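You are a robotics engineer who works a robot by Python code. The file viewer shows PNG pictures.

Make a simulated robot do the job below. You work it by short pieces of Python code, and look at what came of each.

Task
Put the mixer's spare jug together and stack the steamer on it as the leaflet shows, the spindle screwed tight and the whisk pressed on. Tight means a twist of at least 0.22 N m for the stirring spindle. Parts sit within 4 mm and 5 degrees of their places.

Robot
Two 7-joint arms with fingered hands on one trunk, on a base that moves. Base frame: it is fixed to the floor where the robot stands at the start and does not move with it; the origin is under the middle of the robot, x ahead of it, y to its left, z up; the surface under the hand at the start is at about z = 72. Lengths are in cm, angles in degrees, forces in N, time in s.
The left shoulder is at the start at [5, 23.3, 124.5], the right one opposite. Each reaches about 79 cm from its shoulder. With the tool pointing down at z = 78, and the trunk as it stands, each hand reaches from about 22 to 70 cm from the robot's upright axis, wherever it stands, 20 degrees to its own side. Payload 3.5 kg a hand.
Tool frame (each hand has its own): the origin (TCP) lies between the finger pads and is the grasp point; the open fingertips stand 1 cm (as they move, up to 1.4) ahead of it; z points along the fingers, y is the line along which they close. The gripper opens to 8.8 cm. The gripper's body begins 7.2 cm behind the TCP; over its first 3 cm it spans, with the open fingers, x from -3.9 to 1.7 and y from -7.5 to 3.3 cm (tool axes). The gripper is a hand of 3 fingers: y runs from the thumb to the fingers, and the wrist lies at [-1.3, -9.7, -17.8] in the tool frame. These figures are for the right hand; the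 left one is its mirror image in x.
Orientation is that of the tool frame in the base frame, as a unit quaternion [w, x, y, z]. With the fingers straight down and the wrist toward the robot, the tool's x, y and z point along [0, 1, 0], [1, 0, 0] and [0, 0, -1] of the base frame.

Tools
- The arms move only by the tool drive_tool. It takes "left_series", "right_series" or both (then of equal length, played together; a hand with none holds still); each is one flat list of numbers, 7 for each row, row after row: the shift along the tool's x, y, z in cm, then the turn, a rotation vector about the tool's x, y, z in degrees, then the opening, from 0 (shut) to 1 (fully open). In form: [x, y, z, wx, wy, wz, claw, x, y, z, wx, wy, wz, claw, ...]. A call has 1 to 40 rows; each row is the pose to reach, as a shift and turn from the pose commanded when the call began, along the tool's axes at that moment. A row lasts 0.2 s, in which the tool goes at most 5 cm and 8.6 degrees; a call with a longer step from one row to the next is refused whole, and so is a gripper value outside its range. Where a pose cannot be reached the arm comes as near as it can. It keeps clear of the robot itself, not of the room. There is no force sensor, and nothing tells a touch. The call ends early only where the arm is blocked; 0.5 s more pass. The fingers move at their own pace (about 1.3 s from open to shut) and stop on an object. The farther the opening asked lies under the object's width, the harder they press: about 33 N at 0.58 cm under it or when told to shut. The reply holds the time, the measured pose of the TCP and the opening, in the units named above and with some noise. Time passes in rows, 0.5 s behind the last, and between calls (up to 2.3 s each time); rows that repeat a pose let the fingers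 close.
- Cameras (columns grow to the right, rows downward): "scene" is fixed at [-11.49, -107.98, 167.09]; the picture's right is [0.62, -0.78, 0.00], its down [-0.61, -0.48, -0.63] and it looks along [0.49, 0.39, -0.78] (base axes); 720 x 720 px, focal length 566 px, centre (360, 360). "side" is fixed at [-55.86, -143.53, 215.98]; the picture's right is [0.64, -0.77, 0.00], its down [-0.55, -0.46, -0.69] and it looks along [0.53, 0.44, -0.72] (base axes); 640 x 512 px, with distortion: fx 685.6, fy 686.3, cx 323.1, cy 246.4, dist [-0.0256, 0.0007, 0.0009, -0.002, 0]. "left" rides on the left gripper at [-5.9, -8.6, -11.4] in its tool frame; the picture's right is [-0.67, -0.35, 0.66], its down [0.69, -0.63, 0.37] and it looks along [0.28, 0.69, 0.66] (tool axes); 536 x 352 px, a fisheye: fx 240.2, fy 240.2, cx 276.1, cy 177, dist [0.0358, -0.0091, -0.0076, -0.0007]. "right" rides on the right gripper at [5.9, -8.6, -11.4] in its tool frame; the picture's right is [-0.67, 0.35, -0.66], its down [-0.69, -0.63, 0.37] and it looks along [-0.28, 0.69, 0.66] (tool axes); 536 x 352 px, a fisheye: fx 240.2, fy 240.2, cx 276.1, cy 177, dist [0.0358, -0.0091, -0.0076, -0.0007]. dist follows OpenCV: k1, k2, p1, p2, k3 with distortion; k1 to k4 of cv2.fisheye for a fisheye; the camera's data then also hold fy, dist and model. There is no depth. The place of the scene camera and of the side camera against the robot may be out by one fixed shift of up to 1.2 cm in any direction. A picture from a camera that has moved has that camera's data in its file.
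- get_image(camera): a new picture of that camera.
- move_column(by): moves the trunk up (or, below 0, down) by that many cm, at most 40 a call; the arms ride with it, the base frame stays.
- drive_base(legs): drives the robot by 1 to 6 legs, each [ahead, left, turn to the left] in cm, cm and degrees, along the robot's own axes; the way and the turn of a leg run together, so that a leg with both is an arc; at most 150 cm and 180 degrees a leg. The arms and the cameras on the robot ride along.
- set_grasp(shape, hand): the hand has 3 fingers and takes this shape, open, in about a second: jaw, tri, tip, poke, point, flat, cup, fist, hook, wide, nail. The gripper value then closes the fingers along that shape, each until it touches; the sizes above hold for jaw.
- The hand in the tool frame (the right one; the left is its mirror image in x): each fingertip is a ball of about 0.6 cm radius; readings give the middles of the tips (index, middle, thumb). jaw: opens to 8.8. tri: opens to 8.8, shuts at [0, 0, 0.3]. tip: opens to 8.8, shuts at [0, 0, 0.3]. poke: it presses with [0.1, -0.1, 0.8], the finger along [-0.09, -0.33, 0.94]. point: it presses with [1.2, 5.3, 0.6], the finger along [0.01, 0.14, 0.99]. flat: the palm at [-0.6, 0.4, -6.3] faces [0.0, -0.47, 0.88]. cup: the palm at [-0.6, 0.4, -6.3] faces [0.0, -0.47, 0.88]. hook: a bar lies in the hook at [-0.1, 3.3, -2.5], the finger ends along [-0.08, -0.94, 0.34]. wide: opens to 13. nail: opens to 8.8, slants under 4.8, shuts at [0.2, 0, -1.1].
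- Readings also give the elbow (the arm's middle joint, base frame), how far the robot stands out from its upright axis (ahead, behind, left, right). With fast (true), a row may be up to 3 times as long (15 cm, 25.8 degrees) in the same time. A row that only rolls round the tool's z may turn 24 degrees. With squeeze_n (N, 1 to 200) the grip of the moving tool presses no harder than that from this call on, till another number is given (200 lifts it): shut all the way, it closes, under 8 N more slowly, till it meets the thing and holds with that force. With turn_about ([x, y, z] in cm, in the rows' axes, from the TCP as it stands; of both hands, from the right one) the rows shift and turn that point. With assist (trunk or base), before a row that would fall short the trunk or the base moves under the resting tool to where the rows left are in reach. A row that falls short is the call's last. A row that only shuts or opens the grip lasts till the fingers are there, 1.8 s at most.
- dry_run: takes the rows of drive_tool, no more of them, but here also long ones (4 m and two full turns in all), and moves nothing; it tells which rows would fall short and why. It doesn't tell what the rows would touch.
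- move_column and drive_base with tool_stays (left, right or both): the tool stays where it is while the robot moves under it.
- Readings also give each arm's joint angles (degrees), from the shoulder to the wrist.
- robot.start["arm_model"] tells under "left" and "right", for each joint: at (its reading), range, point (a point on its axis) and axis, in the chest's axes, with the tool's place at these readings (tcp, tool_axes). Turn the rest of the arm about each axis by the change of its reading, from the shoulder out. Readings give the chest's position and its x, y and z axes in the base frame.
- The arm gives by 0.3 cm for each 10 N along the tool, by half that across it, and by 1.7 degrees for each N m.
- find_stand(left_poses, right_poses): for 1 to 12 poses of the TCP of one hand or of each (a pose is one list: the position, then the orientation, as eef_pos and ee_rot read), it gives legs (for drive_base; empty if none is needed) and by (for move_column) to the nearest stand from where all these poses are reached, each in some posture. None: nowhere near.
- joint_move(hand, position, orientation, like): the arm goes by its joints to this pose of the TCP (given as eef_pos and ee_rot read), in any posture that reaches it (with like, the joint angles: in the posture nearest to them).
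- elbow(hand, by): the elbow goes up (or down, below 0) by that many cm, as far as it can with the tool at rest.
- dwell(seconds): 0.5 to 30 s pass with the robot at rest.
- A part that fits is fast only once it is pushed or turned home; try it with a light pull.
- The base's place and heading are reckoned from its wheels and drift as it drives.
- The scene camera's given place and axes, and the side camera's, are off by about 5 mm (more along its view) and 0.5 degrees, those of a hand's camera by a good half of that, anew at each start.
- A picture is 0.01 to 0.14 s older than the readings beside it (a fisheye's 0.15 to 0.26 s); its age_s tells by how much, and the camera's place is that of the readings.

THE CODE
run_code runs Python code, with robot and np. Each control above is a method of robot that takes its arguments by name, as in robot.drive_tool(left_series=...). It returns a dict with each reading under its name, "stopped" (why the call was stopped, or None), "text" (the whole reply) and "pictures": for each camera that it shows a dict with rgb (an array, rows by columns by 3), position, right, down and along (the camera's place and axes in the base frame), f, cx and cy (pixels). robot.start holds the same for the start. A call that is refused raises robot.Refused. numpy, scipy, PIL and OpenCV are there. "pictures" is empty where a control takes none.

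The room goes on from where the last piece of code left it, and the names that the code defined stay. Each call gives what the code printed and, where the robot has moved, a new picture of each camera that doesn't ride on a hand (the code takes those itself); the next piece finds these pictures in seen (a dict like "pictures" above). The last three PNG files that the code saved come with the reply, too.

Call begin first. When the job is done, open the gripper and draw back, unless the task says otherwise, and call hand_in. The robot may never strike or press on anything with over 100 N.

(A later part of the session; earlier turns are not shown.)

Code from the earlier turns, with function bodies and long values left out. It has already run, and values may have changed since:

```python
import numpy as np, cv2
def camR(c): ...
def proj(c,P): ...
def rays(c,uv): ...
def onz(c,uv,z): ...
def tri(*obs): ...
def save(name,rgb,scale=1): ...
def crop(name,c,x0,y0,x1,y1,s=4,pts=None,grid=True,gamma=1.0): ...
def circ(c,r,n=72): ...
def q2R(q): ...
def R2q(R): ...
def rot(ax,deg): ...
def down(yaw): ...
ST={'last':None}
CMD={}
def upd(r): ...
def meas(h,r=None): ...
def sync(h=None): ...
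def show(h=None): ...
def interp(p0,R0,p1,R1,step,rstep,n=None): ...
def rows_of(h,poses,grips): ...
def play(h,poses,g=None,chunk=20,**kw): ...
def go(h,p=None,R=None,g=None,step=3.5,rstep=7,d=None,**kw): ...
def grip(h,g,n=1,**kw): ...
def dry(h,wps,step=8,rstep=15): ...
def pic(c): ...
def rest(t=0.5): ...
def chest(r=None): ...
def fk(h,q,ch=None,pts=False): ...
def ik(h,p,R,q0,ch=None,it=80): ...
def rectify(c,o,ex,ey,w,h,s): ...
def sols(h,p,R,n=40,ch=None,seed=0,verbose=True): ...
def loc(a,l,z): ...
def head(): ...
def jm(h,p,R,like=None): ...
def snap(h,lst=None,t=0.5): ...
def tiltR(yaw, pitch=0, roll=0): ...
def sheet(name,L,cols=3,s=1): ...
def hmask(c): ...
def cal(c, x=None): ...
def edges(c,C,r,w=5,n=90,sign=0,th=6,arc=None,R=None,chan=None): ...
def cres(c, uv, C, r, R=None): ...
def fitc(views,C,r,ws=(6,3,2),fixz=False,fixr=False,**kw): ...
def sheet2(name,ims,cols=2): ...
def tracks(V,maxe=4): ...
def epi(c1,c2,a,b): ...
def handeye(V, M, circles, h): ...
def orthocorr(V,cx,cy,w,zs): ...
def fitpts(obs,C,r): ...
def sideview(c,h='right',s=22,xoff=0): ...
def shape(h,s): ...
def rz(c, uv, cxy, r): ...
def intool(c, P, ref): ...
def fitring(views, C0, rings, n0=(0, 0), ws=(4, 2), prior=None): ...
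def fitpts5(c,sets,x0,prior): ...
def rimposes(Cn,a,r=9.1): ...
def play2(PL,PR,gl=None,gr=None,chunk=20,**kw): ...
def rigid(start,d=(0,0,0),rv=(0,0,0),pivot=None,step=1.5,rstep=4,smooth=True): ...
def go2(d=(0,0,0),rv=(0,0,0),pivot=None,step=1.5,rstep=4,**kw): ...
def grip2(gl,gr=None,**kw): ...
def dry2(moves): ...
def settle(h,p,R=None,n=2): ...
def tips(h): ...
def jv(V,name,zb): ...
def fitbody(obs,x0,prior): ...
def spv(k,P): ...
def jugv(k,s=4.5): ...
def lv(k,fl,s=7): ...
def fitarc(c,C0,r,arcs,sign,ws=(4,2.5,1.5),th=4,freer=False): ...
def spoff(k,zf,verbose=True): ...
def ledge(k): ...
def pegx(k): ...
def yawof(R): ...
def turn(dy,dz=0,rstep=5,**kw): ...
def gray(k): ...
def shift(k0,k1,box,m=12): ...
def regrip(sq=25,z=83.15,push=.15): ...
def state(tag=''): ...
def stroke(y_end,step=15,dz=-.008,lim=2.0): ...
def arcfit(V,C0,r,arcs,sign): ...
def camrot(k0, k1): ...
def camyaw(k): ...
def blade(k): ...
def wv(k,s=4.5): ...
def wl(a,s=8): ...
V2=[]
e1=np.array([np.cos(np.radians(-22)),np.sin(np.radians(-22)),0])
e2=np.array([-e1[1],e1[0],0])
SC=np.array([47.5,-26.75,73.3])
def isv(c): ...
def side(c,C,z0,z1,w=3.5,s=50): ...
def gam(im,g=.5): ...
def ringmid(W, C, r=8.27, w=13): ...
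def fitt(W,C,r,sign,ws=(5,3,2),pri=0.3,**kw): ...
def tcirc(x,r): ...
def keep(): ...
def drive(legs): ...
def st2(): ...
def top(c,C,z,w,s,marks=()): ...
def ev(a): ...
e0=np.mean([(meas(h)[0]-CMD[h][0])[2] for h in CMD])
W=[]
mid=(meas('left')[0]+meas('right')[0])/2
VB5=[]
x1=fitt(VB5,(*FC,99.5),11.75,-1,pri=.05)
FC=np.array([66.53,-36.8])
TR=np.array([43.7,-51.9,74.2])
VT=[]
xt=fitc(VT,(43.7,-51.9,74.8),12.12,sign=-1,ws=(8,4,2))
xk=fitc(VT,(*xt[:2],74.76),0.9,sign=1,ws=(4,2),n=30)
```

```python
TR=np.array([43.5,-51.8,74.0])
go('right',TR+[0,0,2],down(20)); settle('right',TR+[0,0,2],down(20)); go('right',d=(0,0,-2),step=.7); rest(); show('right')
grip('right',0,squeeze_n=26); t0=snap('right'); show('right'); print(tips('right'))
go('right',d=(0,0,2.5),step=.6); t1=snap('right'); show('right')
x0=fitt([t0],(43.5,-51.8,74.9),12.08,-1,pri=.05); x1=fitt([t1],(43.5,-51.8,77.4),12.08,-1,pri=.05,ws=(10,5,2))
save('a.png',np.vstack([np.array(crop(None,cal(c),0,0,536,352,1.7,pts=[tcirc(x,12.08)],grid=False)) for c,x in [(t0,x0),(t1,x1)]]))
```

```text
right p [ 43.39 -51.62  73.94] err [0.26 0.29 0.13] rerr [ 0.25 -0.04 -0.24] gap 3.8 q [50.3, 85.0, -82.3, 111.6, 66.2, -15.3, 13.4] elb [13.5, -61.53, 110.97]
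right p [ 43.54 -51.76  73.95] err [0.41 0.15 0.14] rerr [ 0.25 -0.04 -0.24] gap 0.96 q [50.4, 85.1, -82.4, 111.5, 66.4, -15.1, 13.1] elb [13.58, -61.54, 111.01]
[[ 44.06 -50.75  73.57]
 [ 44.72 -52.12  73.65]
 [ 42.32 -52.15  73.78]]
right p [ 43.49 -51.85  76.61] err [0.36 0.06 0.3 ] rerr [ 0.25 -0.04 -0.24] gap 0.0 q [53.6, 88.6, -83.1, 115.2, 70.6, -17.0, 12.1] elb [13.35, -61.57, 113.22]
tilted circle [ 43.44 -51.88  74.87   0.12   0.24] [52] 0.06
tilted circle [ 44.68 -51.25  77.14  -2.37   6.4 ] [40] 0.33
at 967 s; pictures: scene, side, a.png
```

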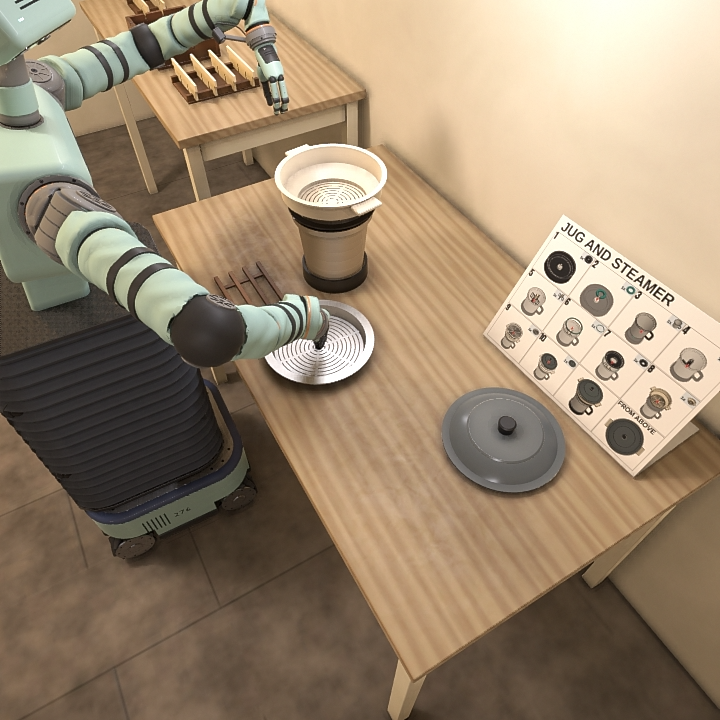

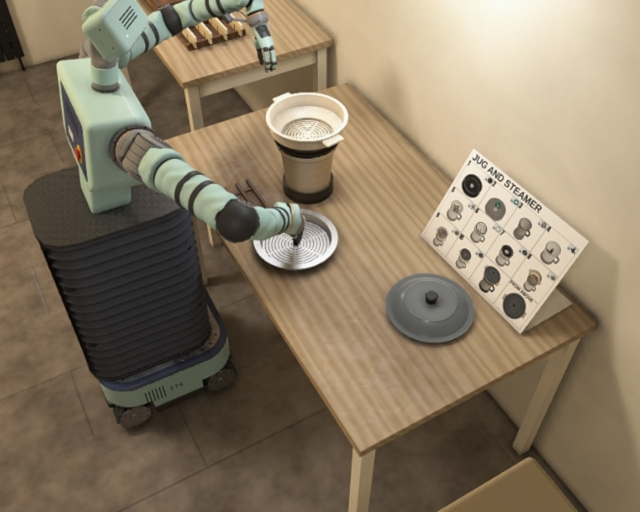

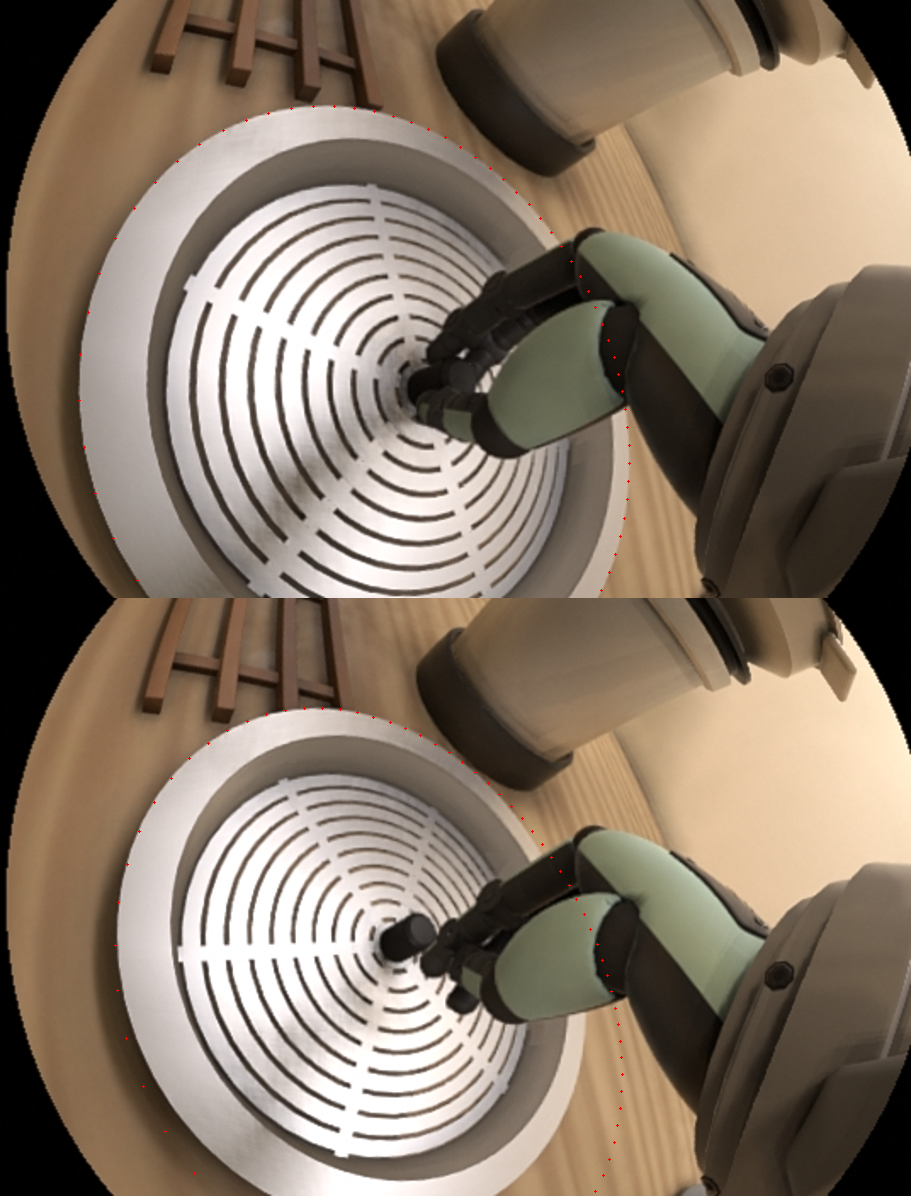

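```python
go('right',d=(0,0,8),step=2); shape('right','tri'); VT=[]; snap('right',VT); go('right',d=(2,-2,8)); snap('right',VT); show('right')
xt=fitc(VT,(44.5,-49.8,74.85),12.08,sign=-1,ws=(16,8,4,2),fixr=True,fixz=True)
save('a.png',np.vstack([np.array(crop(None,cal(c),0,0,536,352,1.7,pts=[circ(xt[:3],xt[3])],grid=False)) for c in VT]))
save('b.png',np.hstack([rectify(cal(c),SC+13*e1+13*e2,-e2,-e1,26,26,22) for c in [V2[1],VB5[1]]+VT[1:]]))
```

```text
right p [ 45.44 -53.67  92.61] err [0.31 0.24 0.3 ] rerr [ 0.25 -0.04 -0.24] gap 8.53 q [70.4, 103.2, -75.7, 121.1, 114.2, -37.7, -5.6] elb [9.32, -60.33, 120.99]
circle [ 45.25 -49.79  74.85  12.08] n [67, 75] med 0.2
at 971 s; pictures: scene, side, a.png, b.png
```

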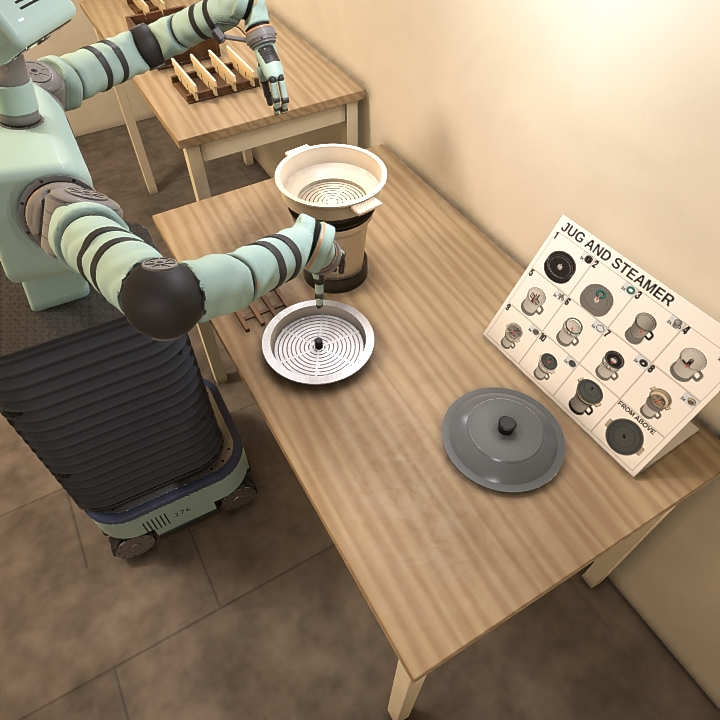

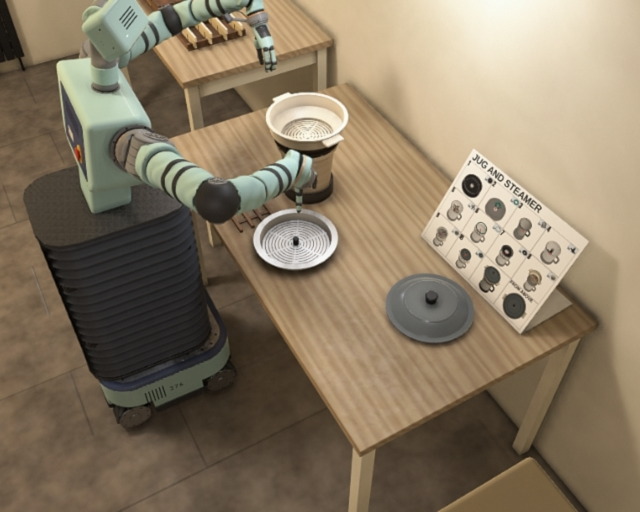

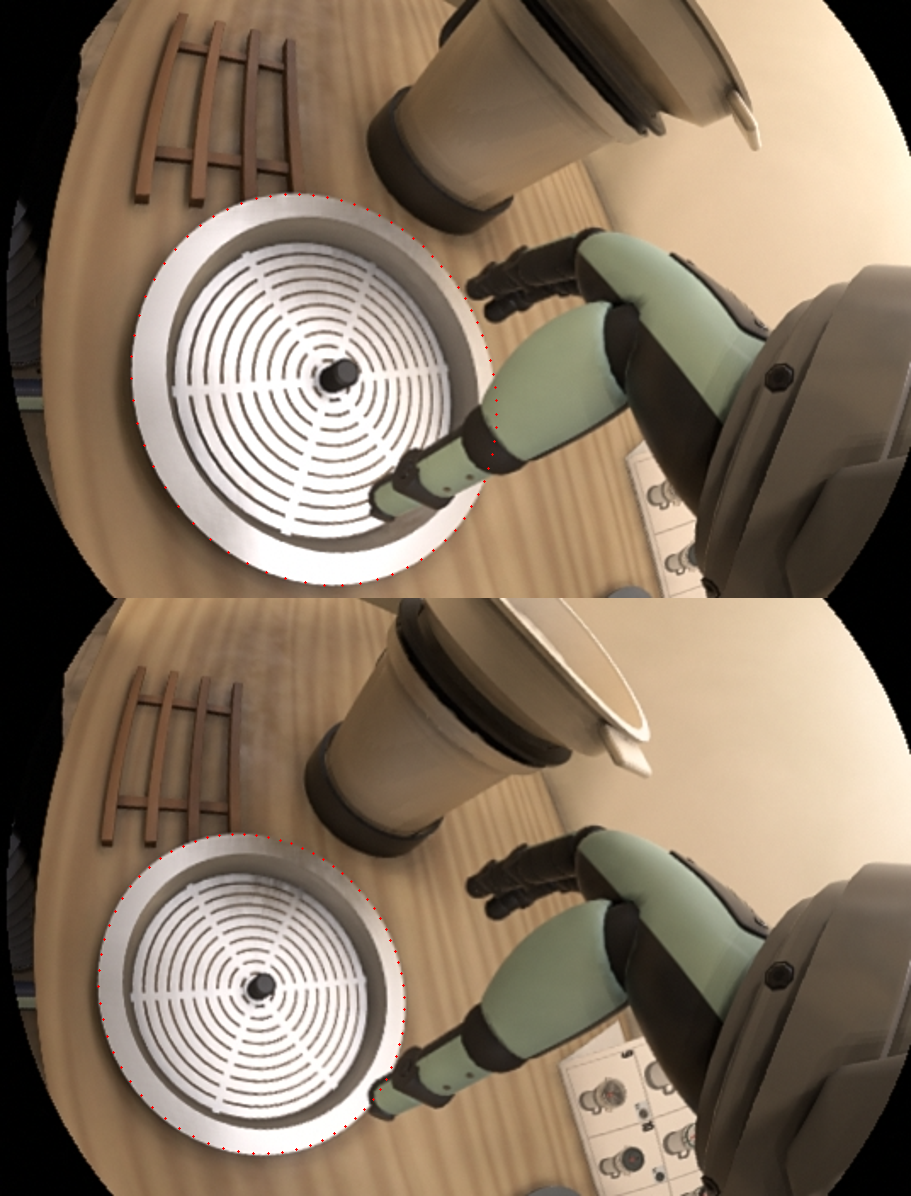

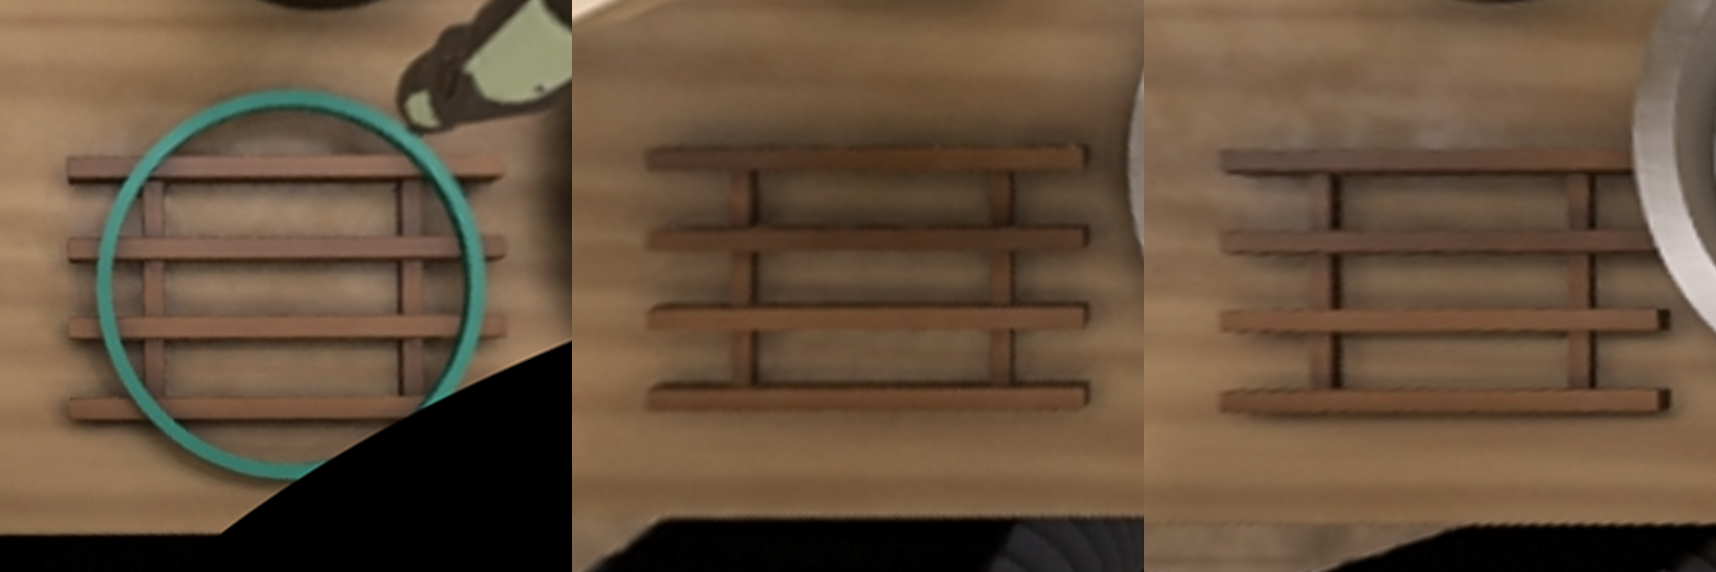

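```python
go('left',d=(0,0,2)); go('left',loc(41,8,108),down(-112)); show('left')
drive([[0,-32,0]]); rest(); sync()
TR=np.array([45.25,-49.8,74.85]); pr=TR-11.2*e2
dry('right',[(pr+[0,0,8],down(68)),(pr,down(68)),(pr-17*e2,down(68))],step=5)
```

```text
left p [ 58.69 -15.78 108.06] err [-0.07 -0.23  0.06] rerr [0.16 0.2  0.1 ] gap 2.89 q [80.5, 58.7, -39.2, 114.9, 135.8, -93.4, 14.7] elb [63.85, 19.01, 114.03]
[5.21, -35.73, -23.5] None
left p [ 45.87 -45.59 108.1 ] err [-0.13 -0.85  0.1 ] rerr [0.16 0.2  0.1 ] gap 2.89 q [80.6, 58.6, -39.2, 114.7, 135.8, -93.5, 14.7] elb [51.1, -10.77, 114.0]
right p [ 32.67 -83.41  92.47] err [ 0.3  -0.31  0.16] rerr [ 0.41 -0.01 -0.08] gap 8.53 q [70.4, 103.1, -75.7, 121.1, 114.1, -37.7, -5.6] elb [-3.26, -89.72, 120.67]
12 rows: every row is in reach
right fingertips at the last pose, as now bent (base frame): [[35.8, -71.1, 74.6], [37.1, -71.6, 74.5], [32.7, -80.7, 74.7]]
at 976 s; pictures: scene, side
```

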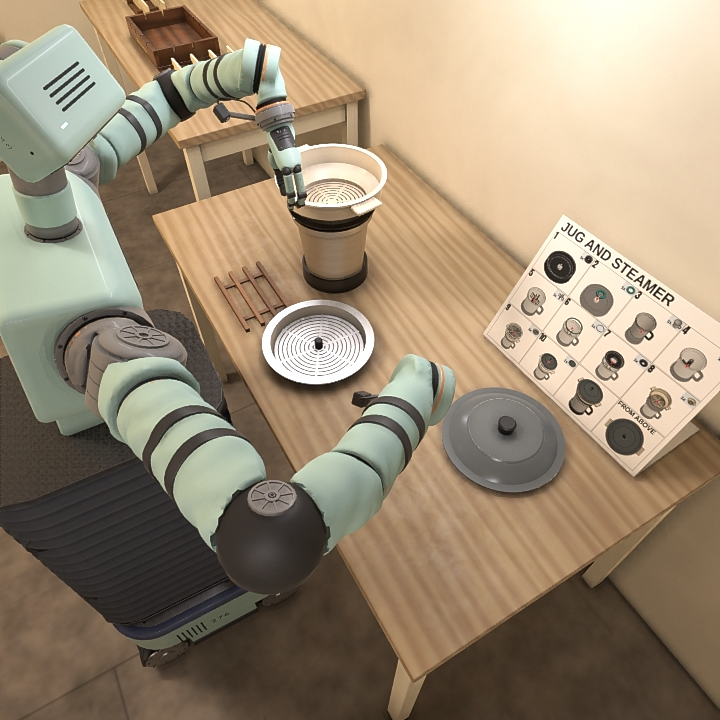

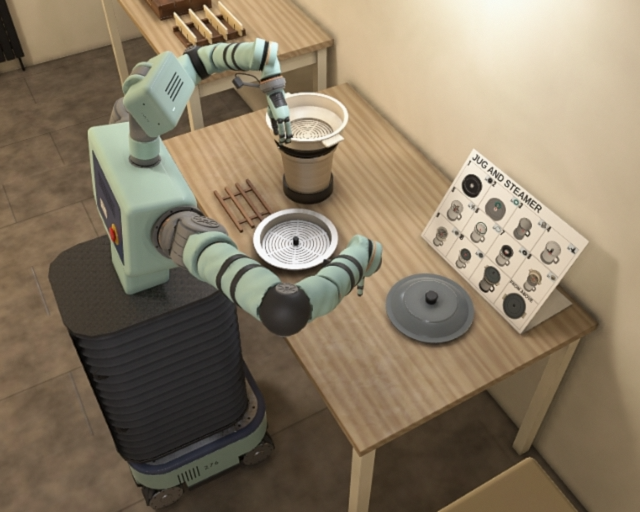

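```python
go('right',pr+[0,0,12],down(68),g=.45); VT=[]; snap('right',VT); snap('left',VT); go('right',pr+[0,0,4]); snap('right',VT)
xt=fitc(VT,TR,12.08,sign=-1,ws=(8,4,2),fixr=True)
save('a.png',np.vstack([np.array(crop(None,cal(c),0,0,536,352,1.5,pts=[circ(xt[:3],xt[3]),circ(xt[:3],10.3)],grid=False)) for c in VT[1:]]))
```

```text
circle [ 45.36 -50.04  74.83  12.08] n [47, 84, 42] med 0.28
at 982 s; pictures: scene, side, a.png
```

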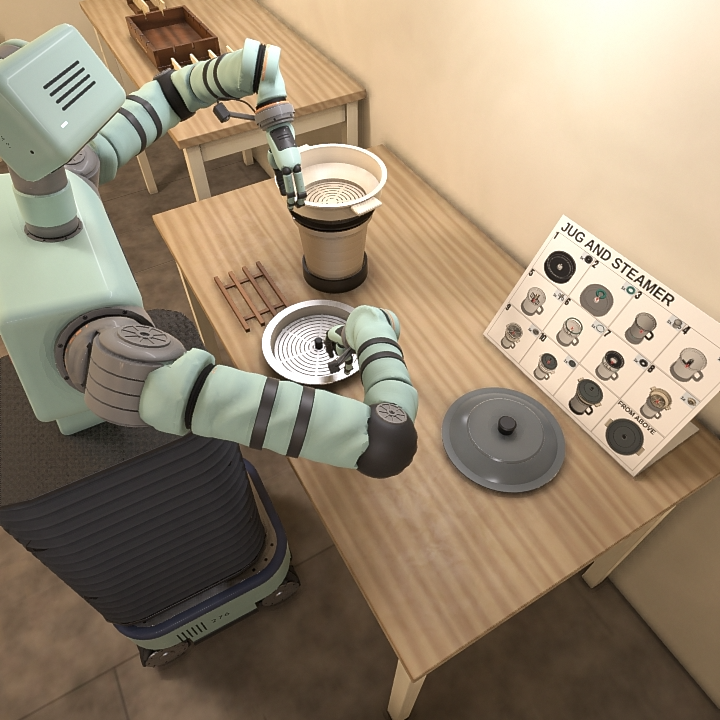

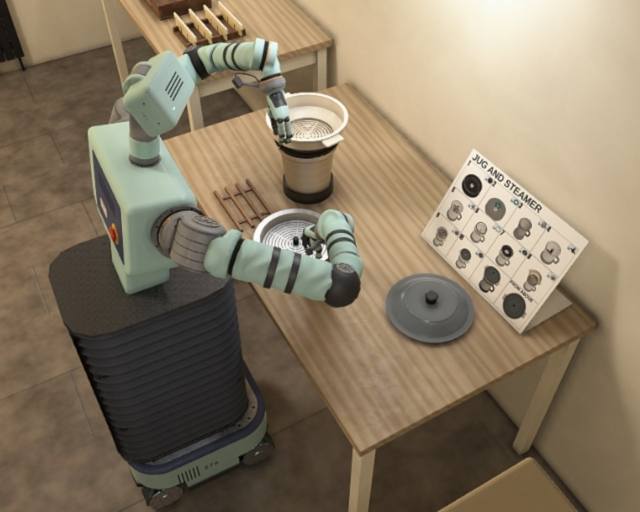

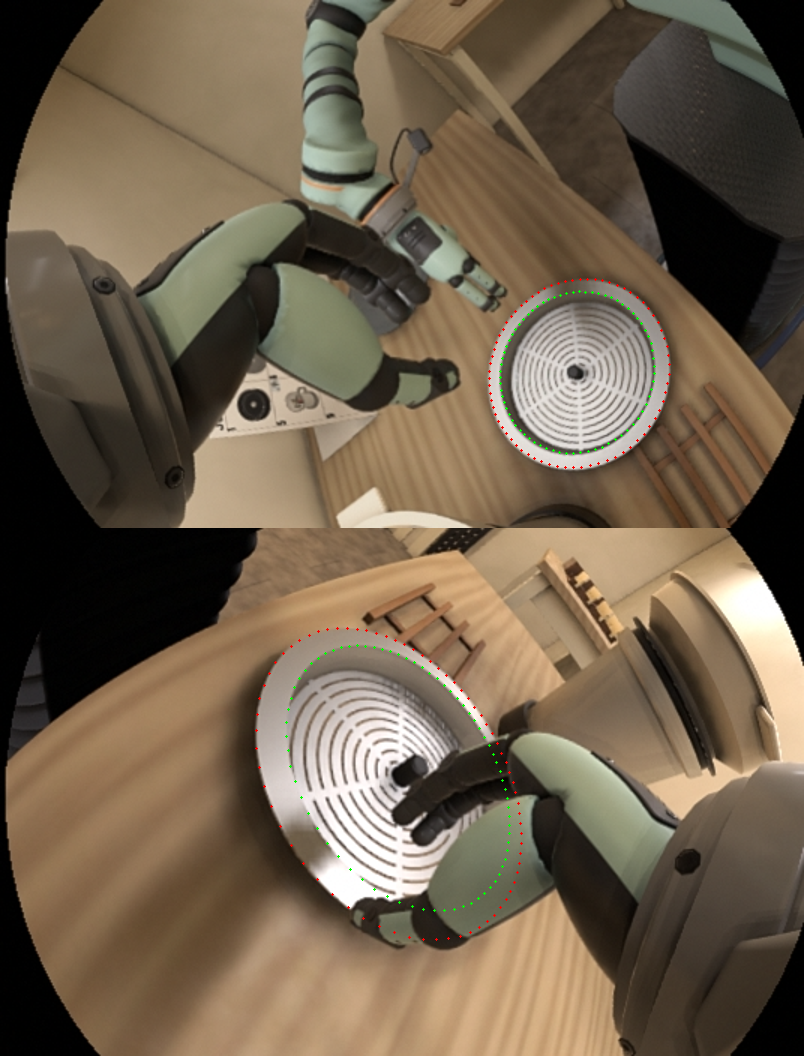

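```python
TR=np.array([45.36,-50.04,74.85]); pr=TR-11.2*e2
go('right',pr+[0,0,2]); settle('right',pr+[0,0,2],down(68)); go('right',d=(0,0,-2.1),step=.7); grip('right',0,squeeze_n=12); rest(); show('right'); print(tips('right'))
go('right',d=-18*e2,step=1); rest(); show('right'); t0=snap('right'); grip('right',.45); rest(); VT=[]; snap('right',VT); snap('left',VT)
xt=fitc(VT,TR-18*e2,12.08,sign=-1,ws=(8,4,2),fixr=True)
save('a.png',np.vstack([np.array(crop(None,cal(c),0,0,536,352,1.5,pts=[circ(xt[:3],xt[3]),circ(xt[:3],10.3)],grid=False)) for c in [t0,VT[1]]]))
pl=xt[:3]+11.2*e2
dry('left',[(pl+[0,0,30],down(-112)),(pl,down(-112))],step=5)
```

```text
right p [ 41.09 -60.53  74.63] err [-0.15 -0.03 -0.01] rerr [-0.11  0.02  0.05] gap 1.4 q [64.7, 51.2, -80.0, 100.0, 103.1, -44.0, -28.7] elb [16.86, -85.74, 103.57]
[[ 40.92 -59.28  74.32]
 [ 42.17 -59.71  74.34]
 [ 40.59 -61.71  74.38]]
right p [ 34.3  -77.28  74.65] err [-0.2  -0.09  0.01] rerr [ 0.09 -0.13  0.05] gap 1.36 q [51.1, 71.1, -68.6, 95.3, 130.8, -54.6, -63.6] elb [6.31, -90.17, 106.16]
circle [ 38.15 -66.89  74.75  12.08] n [42, 80] med 0.17
9 rows: every row is in reach
left fingertips at the last pose, as now bent (base frame): [[40.9, -58.2, 74.4], [42.2, -58.8, 74.3], [43.2, -54.5, 74.5]]
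at 996 s; pictures: scene, side, a.png
```

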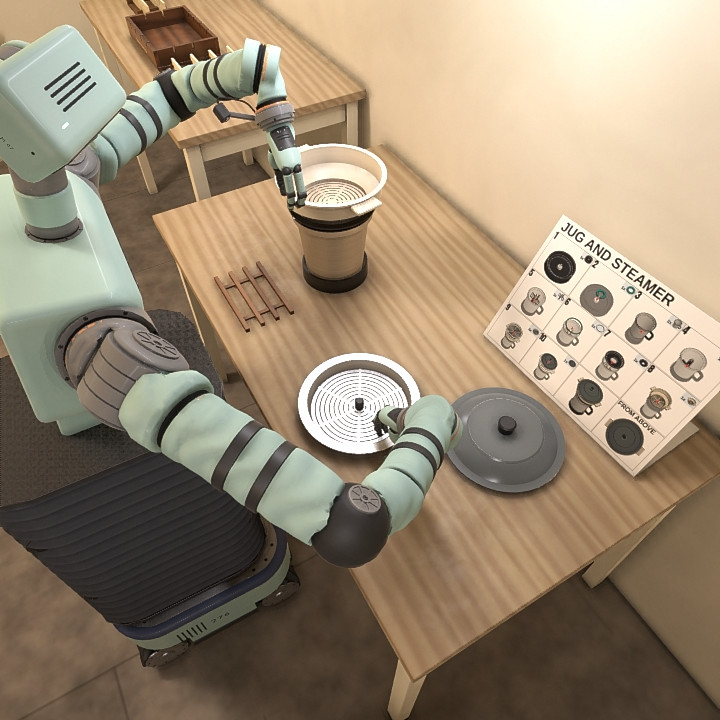

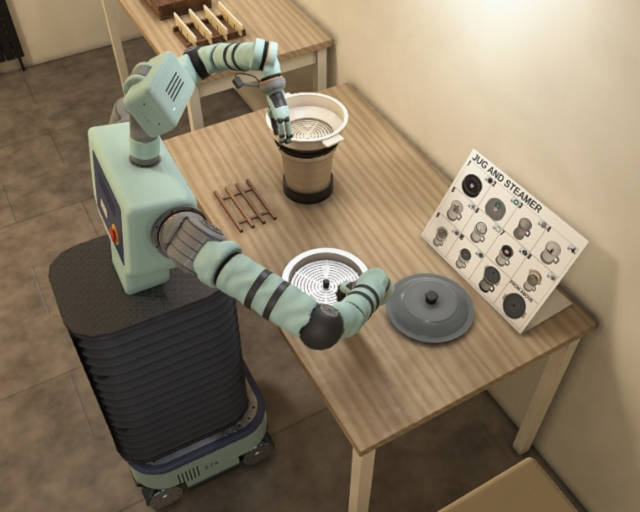

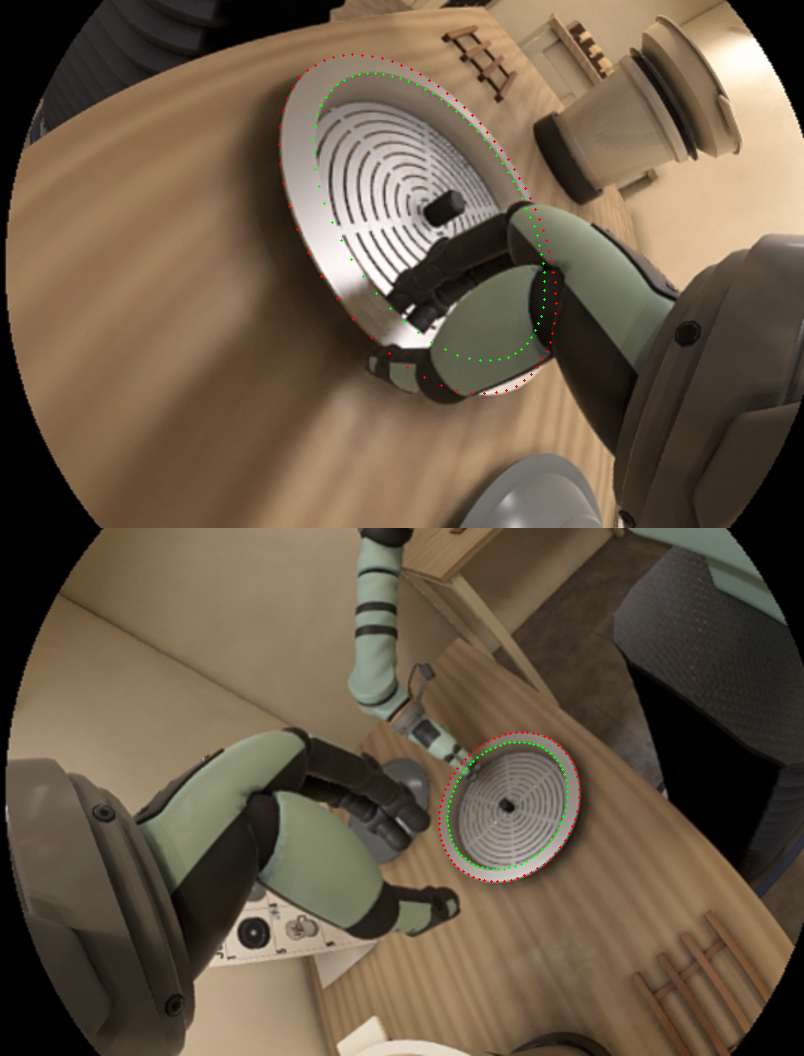

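```python
go('right',d=(0,0,4),step=1.5)
TR=np.array([38.15,-66.89,74.8]); (pl,Rl),(pr,Rr)=rimposes(TR,85,11.2)
go('right',pr+[0,0,4],Rr)
go('left',pl+[0,0,32],Rl,g=.45); go('left',pl+[0,0,20]); show('left'); go('left',pl+[0,0,12]); show('left')
VT=[]; snap('left',VT); snap('right',VT)
save('a.png',np.vstack([c['rgb'] for c in VT]),1.5)
```

```text
left p [ 39.   -55.65  94.73] err [-0.13  0.08 -0.07] rerr [-0.12 -0.22 -0.16] gap 3.83 q [77.7, 39.0, -59.9, 120.5, 89.4, -79.2, 46.3] elb [51.67, -19.75, 107.58]
left p [ 39.09 -55.81  86.81] err [-0.04 -0.08  0.01] rerr [-0.01 -0.23 -0.16] gap 3.83 q [67.2, 35.8, -63.6, 117.2, 77.0, -74.6, 40.6] elb [49.38, -18.86, 101.27]
at 1003 s; pictures: scene, side, a.png
```

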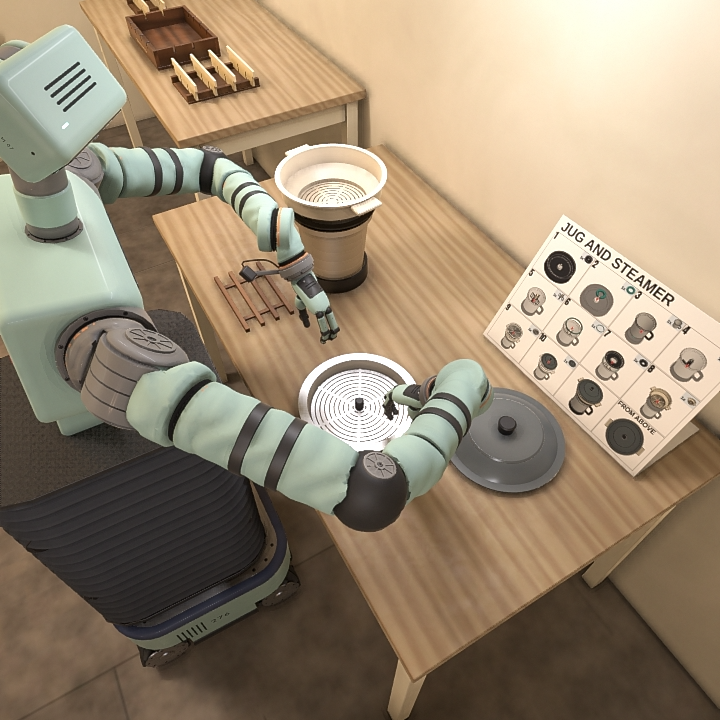

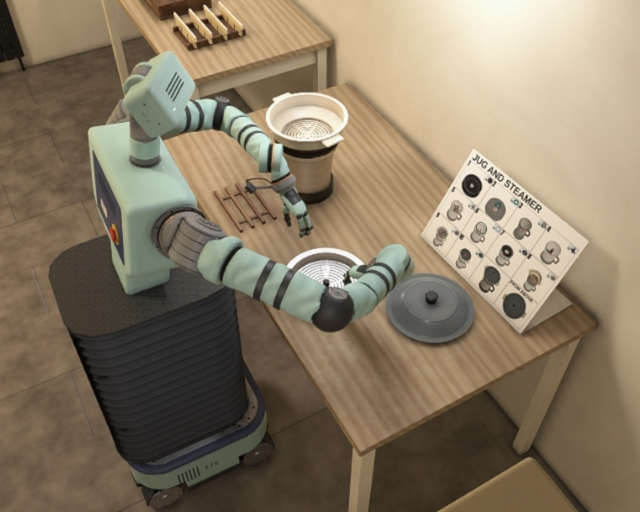

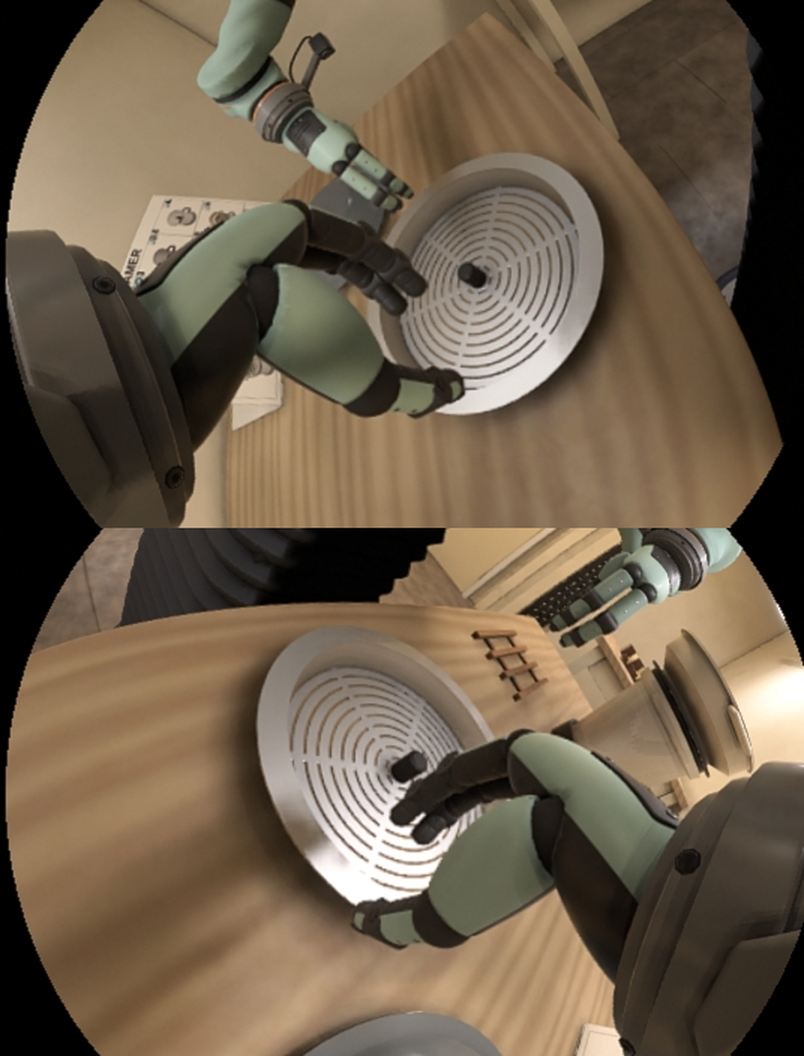

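```python
go('left',pl+[0,0,4],step=2); snap('left',VT); show('left')
xt=fitc(VT,TR,12.08,sign=-1,ws=(6,3,2),fixr=True)
TR=np.r_[xt[:2],74.8]; (pl,Rl),(pr,Rr)=rimposes(TR,85,11.18)
go('left',pl+[0,0,2]); go('right',pr+[0,0,2]); settle('left',pl+[0,0,2],Rl); settle('right',pr+[0,0,2],Rr)
go2(d=(0,0,-2.1),step=.7); rest(); show()
dry2([((0,0,15),(0,0,0)),((0,0,16),(0,0,-17))])
grip2(0,squeeze_n=18); rest(); show()
go2(d=(0,0,3),step=.6); W=[]; snap('left',W); snap('right',W); show(); mid=(meas('left')[0]+meas('right')[0])/2; print(mid)
x1=fitt(W,TR+[0,0,3],12.08,-1,pri=.05)
save('a.png',np.vstack([np.array(crop(None,cal(c),0,0,536,352,1.7,pts=[tcirc(x1,12.08)],grid=False)) for c in W]))
```

```text
left p [ 38.99 -55.78  78.66] err [-0.14 -0.05 -0.14] rerr [-0.13 -0.34 -0.16] gap 3.83 q [58.2, 32.6, -67.5, 110.1, 65.9, -66.5, 32.5] elb [46.93, -18.07, 96.68]
circle [ 38.27 -67.09  74.86  12.08] n [42, 38, 44] med 0.49
left p [ 39.33 -56.04  74.82] err [-0.03 -0.1   0.11] rerr [-0.22  0.12 -0.36] gap 3.83 q [54.8, 30.6, -69.1, 104.4, 62.1, -61.0, 27.2] elb [45.93, -18.05, 95.0]
right p [ 37.29 -78.23  74.82] err [-0.03 -0.04  0.08] rerr [-0.12 -0.11  0.33] gap 3.87 q [57.3, 61.9, -68.5, 80.3, 139.9, -75.5, -73.8] elb [11.35, -88.61, 104.27]
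7 every row is in reach
left fingertips at the last pose, as now bent (base frame): [[40.9, -58.8, 105.4], [42.2, -59.4, 105.3], [43.5, -54.3, 105.5]]
right fingertips at the last pose, as now bent (base frame): [[34.2, -74.8, 105.3], [35.6, -75.3, 105.4], [33.1, -79.9, 105.4]]
left p [ 39.27 -56.12  74.78] err [-0.09 -0.18  0.07] rerr [-0.46  0.02 -0.25] gap 1.0 q [54.6, 30.6, -69.0, 104.4, 61.9, -60.7, 27.0] elb [45.93, -18.05, 95.0]
right p [ 37.29 -78.2   74.82] err [-0.03 -0.01  0.08] rerr [-0.12 -0.11  0.33] gap 1.33 q [57.3, 61.8, -68.5, 80.3, 140.0, -75.5, -73.8] elb [11.35, -88.61, 104.27]
left p [ 39.4  -55.95  77.63] err [ 0.04 -0.01 -0.08] rerr [-0.46  0.02 -0.25] gap 0.99 q [57.2, 32.2, -67.8, 108.3, 65.0, -64.3, 30.3] elb [46.57, -18.02, 96.21]
right p [ 37.27 -78.12  77.74] err [-0.05  0.07  0.  ] rerr [ 0.11 -0.12  0.21] gap 1.34 q [58.9, 65.0, -67.7, 84.5, 141.4, -76.9, -70.3] elb [10.74, -89.4, 106.02]
[ 38.34 -67.03  77.69]
tilted circle [ 38.27 -67.2   77.83  -0.12  -0.8 ] [42, 38] 0.11
at 1017 s; pictures: scene, side, a.png
```

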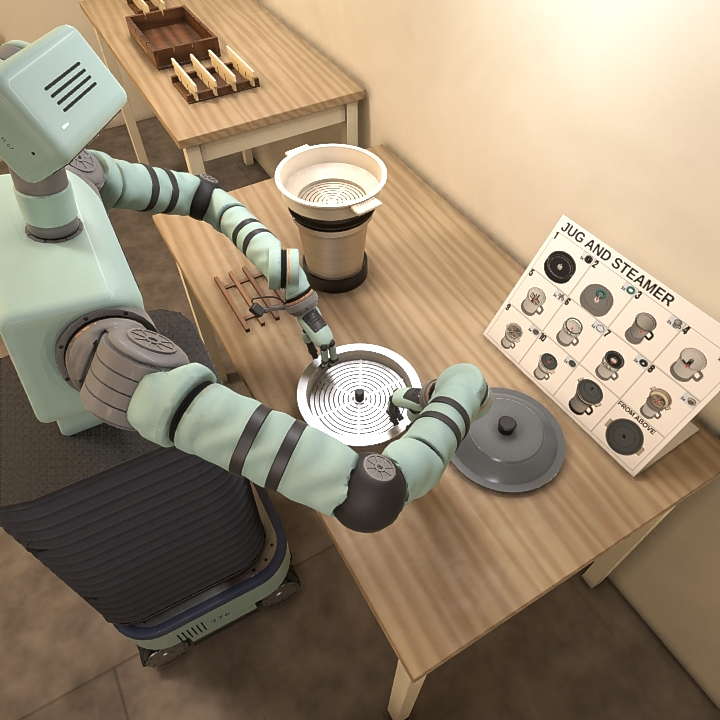

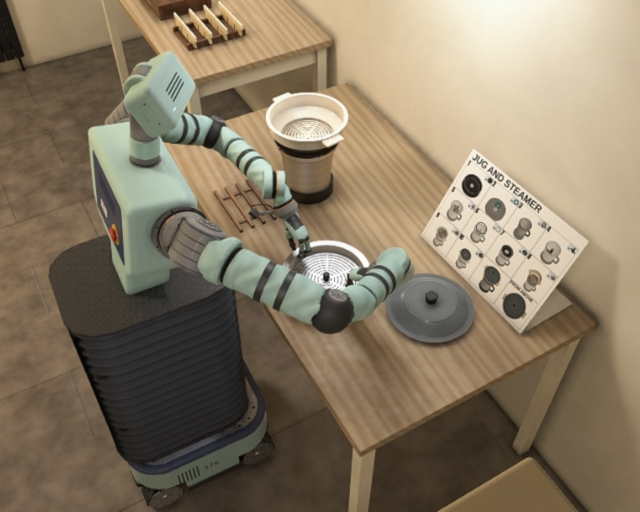

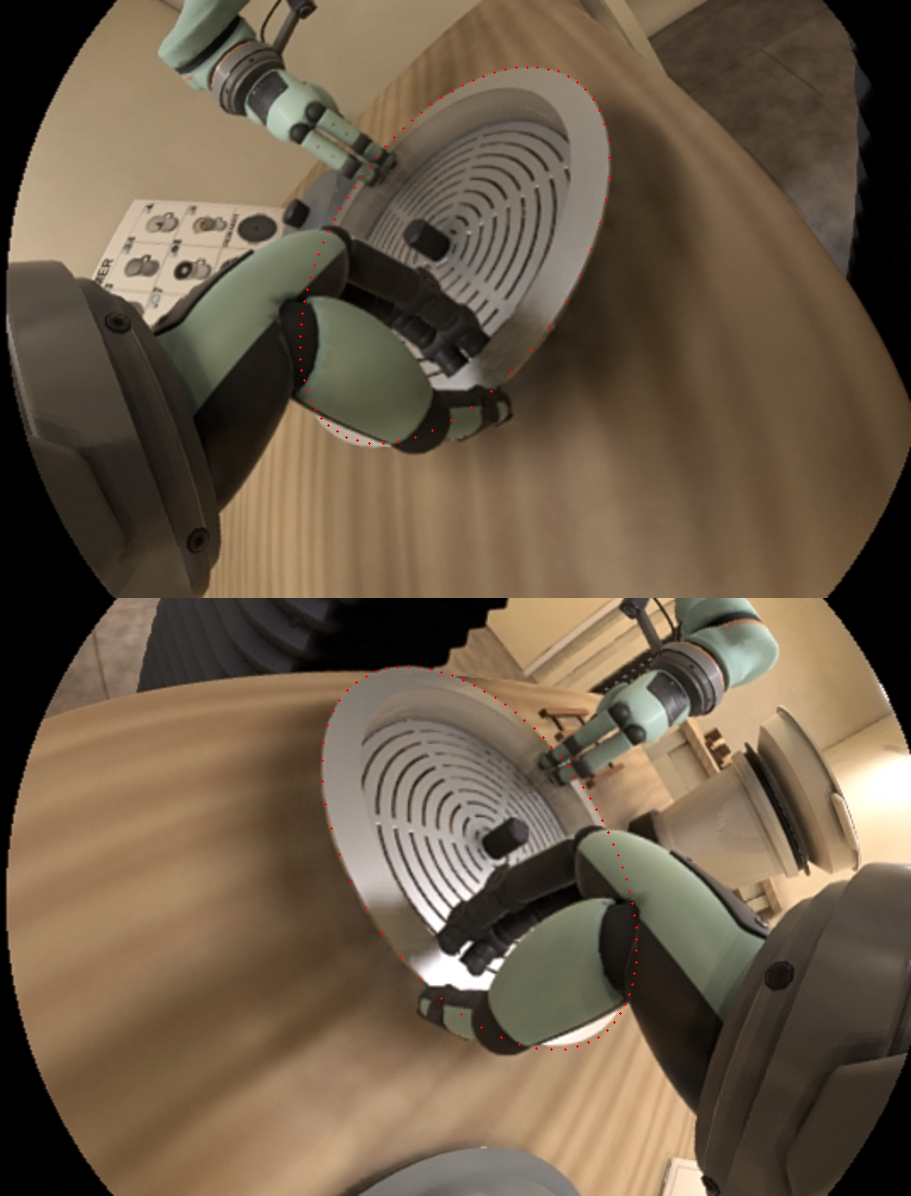

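```python
dry2([((0,0,22),(0,0,0)),((0,0,6),(0,0,-17))])
go2(d=(0,0,22),step=2); go2(d=(0,0,6),rv=(0,0,-17),step=1.5,rstep=3); W=[]; snap('left',W); snap('right',W); show(); mid=(meas('left')[0]+meas('right')[0])/2; print(mid)
x1=fitt(W,mid+[0,0,.15],12.08,-1,pri=.05)
save('a.png',np.vstack([np.array(crop(None,cal(c),0,0,536,352,1.5,pts=[tcirc(x1,12.08)],grid=False)) for c in W]))
```

```text
7 every row is in reach
left fingertips at the last pose, as now bent (base frame): [[41.5, -57.4, 105.4], [42.8, -57.9, 105.3], [43.0, -55.4, 105.5]]
right fingertips at the last pose, as now bent (base frame): [[33.8, -76.0, 105.4], [35.1, -76.5, 105.4], [33.5, -78.5, 105.5]]
left p [ 42.55 -56.79 105.69] err [-0.02 -0.07 -0.02] rerr [-0.25 -0.07 -0.22] gap 1.03 q [88.9, 39.5, -49.8, 104.9, 120.8, -87.2, 20.3] elb [51.71, -20.94, 113.46]
right p [ 34.06 -77.36 105.7 ] err [-0.05  0.05 -0.04] rerr [0.03 0.14 0.35] gap 1.33 q [84.0, 92.0, -62.1, 107.1, 161.1, -87.5, -33.0] elb [2.94, -89.83, 120.83]
[ 38.3  -67.08 105.69]
tilted circle [ 38.18 -66.95 105.99   0.27  -1.1 ] [29, 28] 0.14
at 1022 s; pictures: scene, side, a.png
```

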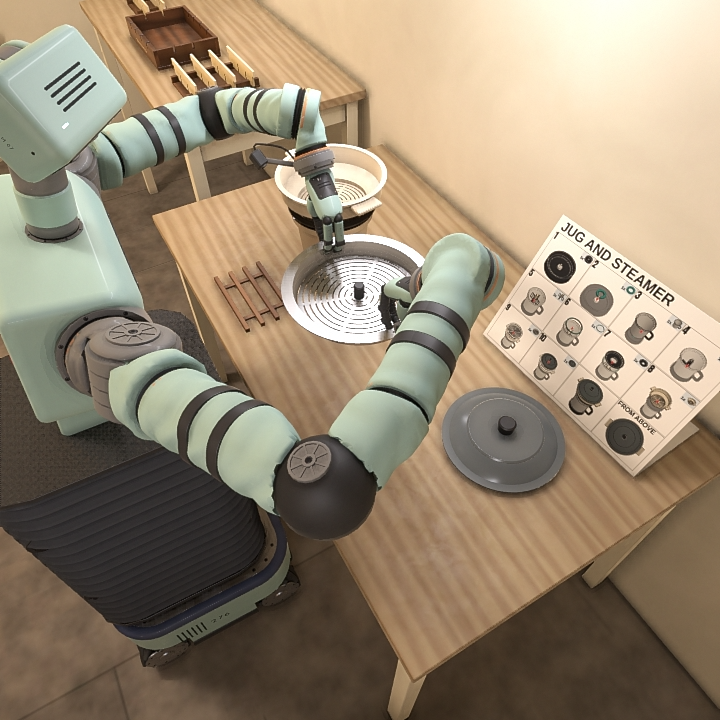

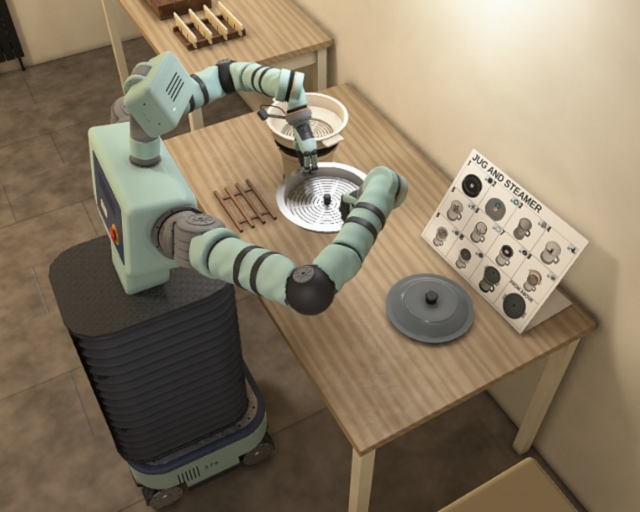

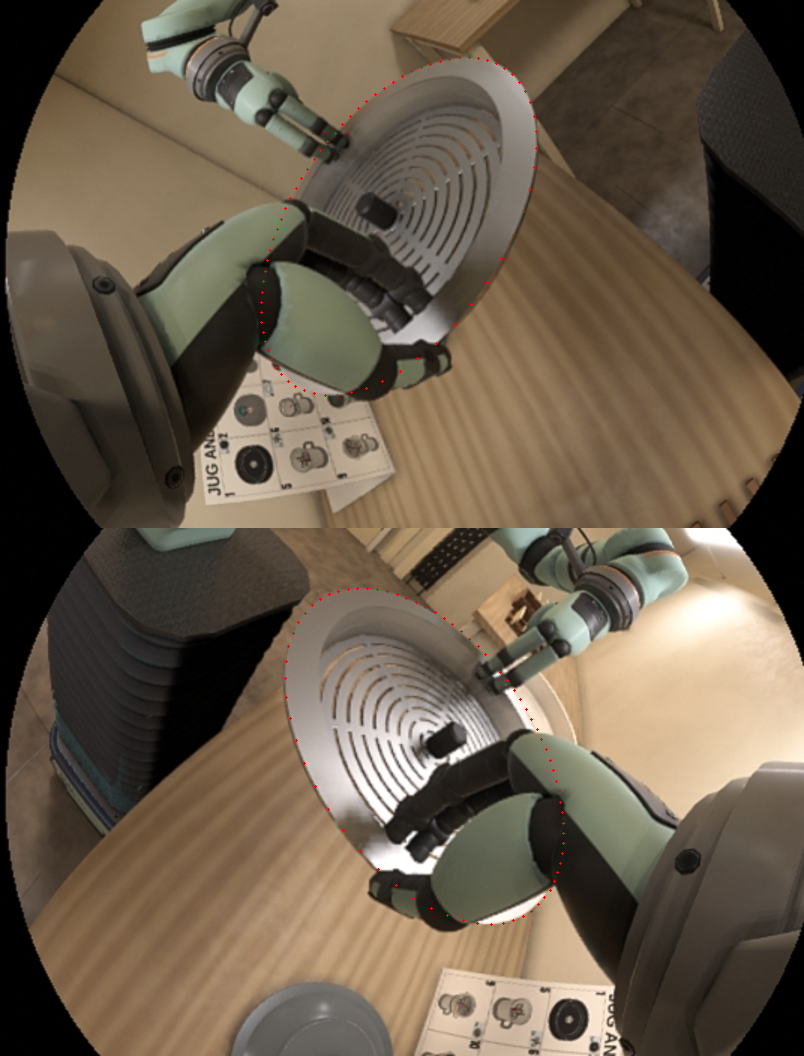

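```python
def drive(legs):
    rest(); e={h:meas(h)[0]-CMD[h][0] for h in CMD}; k=keep(); r=upd(robot.drive_base(legs=legs)); rest(); x,y,hd=ST['last']['robot x, y, heading']; Q=rot('z',hd)
    for h in k: CMD[h]=(Q@k[h][0]+[x,y,0],Q@k[h][1])
    s=np.mean([meas(h)[0]-CMD[h][0]-e[h] for h in CMD],0); s[2]=0
    for h in k: CMD[h]=(CMD[h][0]+s,CMD[h][1])
    print(r['robot x, y, heading'],r['stopped']); show()
drive([[0,28,0]])
VK2=[]; snap('left',VK2); snap('right',VK2)
mid=(meas('left')[0]+meas('right')[0])/2; d=np.r_[FC-mid[:2],0]; print(mid,d)
dry2([(d,(0,0,-16)),((0,0,-6),(0,0,0))])
save('a.png',np.vstack([np.array(crop(None,cal(c),0,0,536,352,1.5,pts=[circ((*FC,99.5),11.75)],grid=False)) for c in VK2]))
```

```text
[16.6, -10.06, -23.4] None
left p [ 53.89 -30.88 105.93] err [ 0.01 -0.04  0.22] rerr [-0.36 -0.05 -0.2 ] gap 1.03 q [88.9, 39.4, -49.7, 104.8, 120.8, -87.1, 20.2] elb [63.23, 4.43, 113.53]
right p [ 45.38 -51.53 105.77] err [-0.08  0.01  0.03] rerr [0.05 0.26 0.14] gap 1.31 q [84.0, 92.0, -62.1, 107.1, 161.2, -87.6, -33.2] elb [14.3, -64.22, 121.06]
[ 49.66 -41.16 105.85] [16.87  4.36  0.  ]
6 every row is in reach
left fingertips at the last pose, as now bent (base frame): [[72.3, -28.5, 99.5], [73.4, -29.3, 99.4], [74.3, -27.1, 99.6]]
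right fingertips at the last pose, as now bent (base frame): [[59.7, -44.0, 99.4], [60.9, -44.8, 99.4], [58.8, -46.3, 99.5]]
at 1027 s; pictures: scene, side, a.png
```

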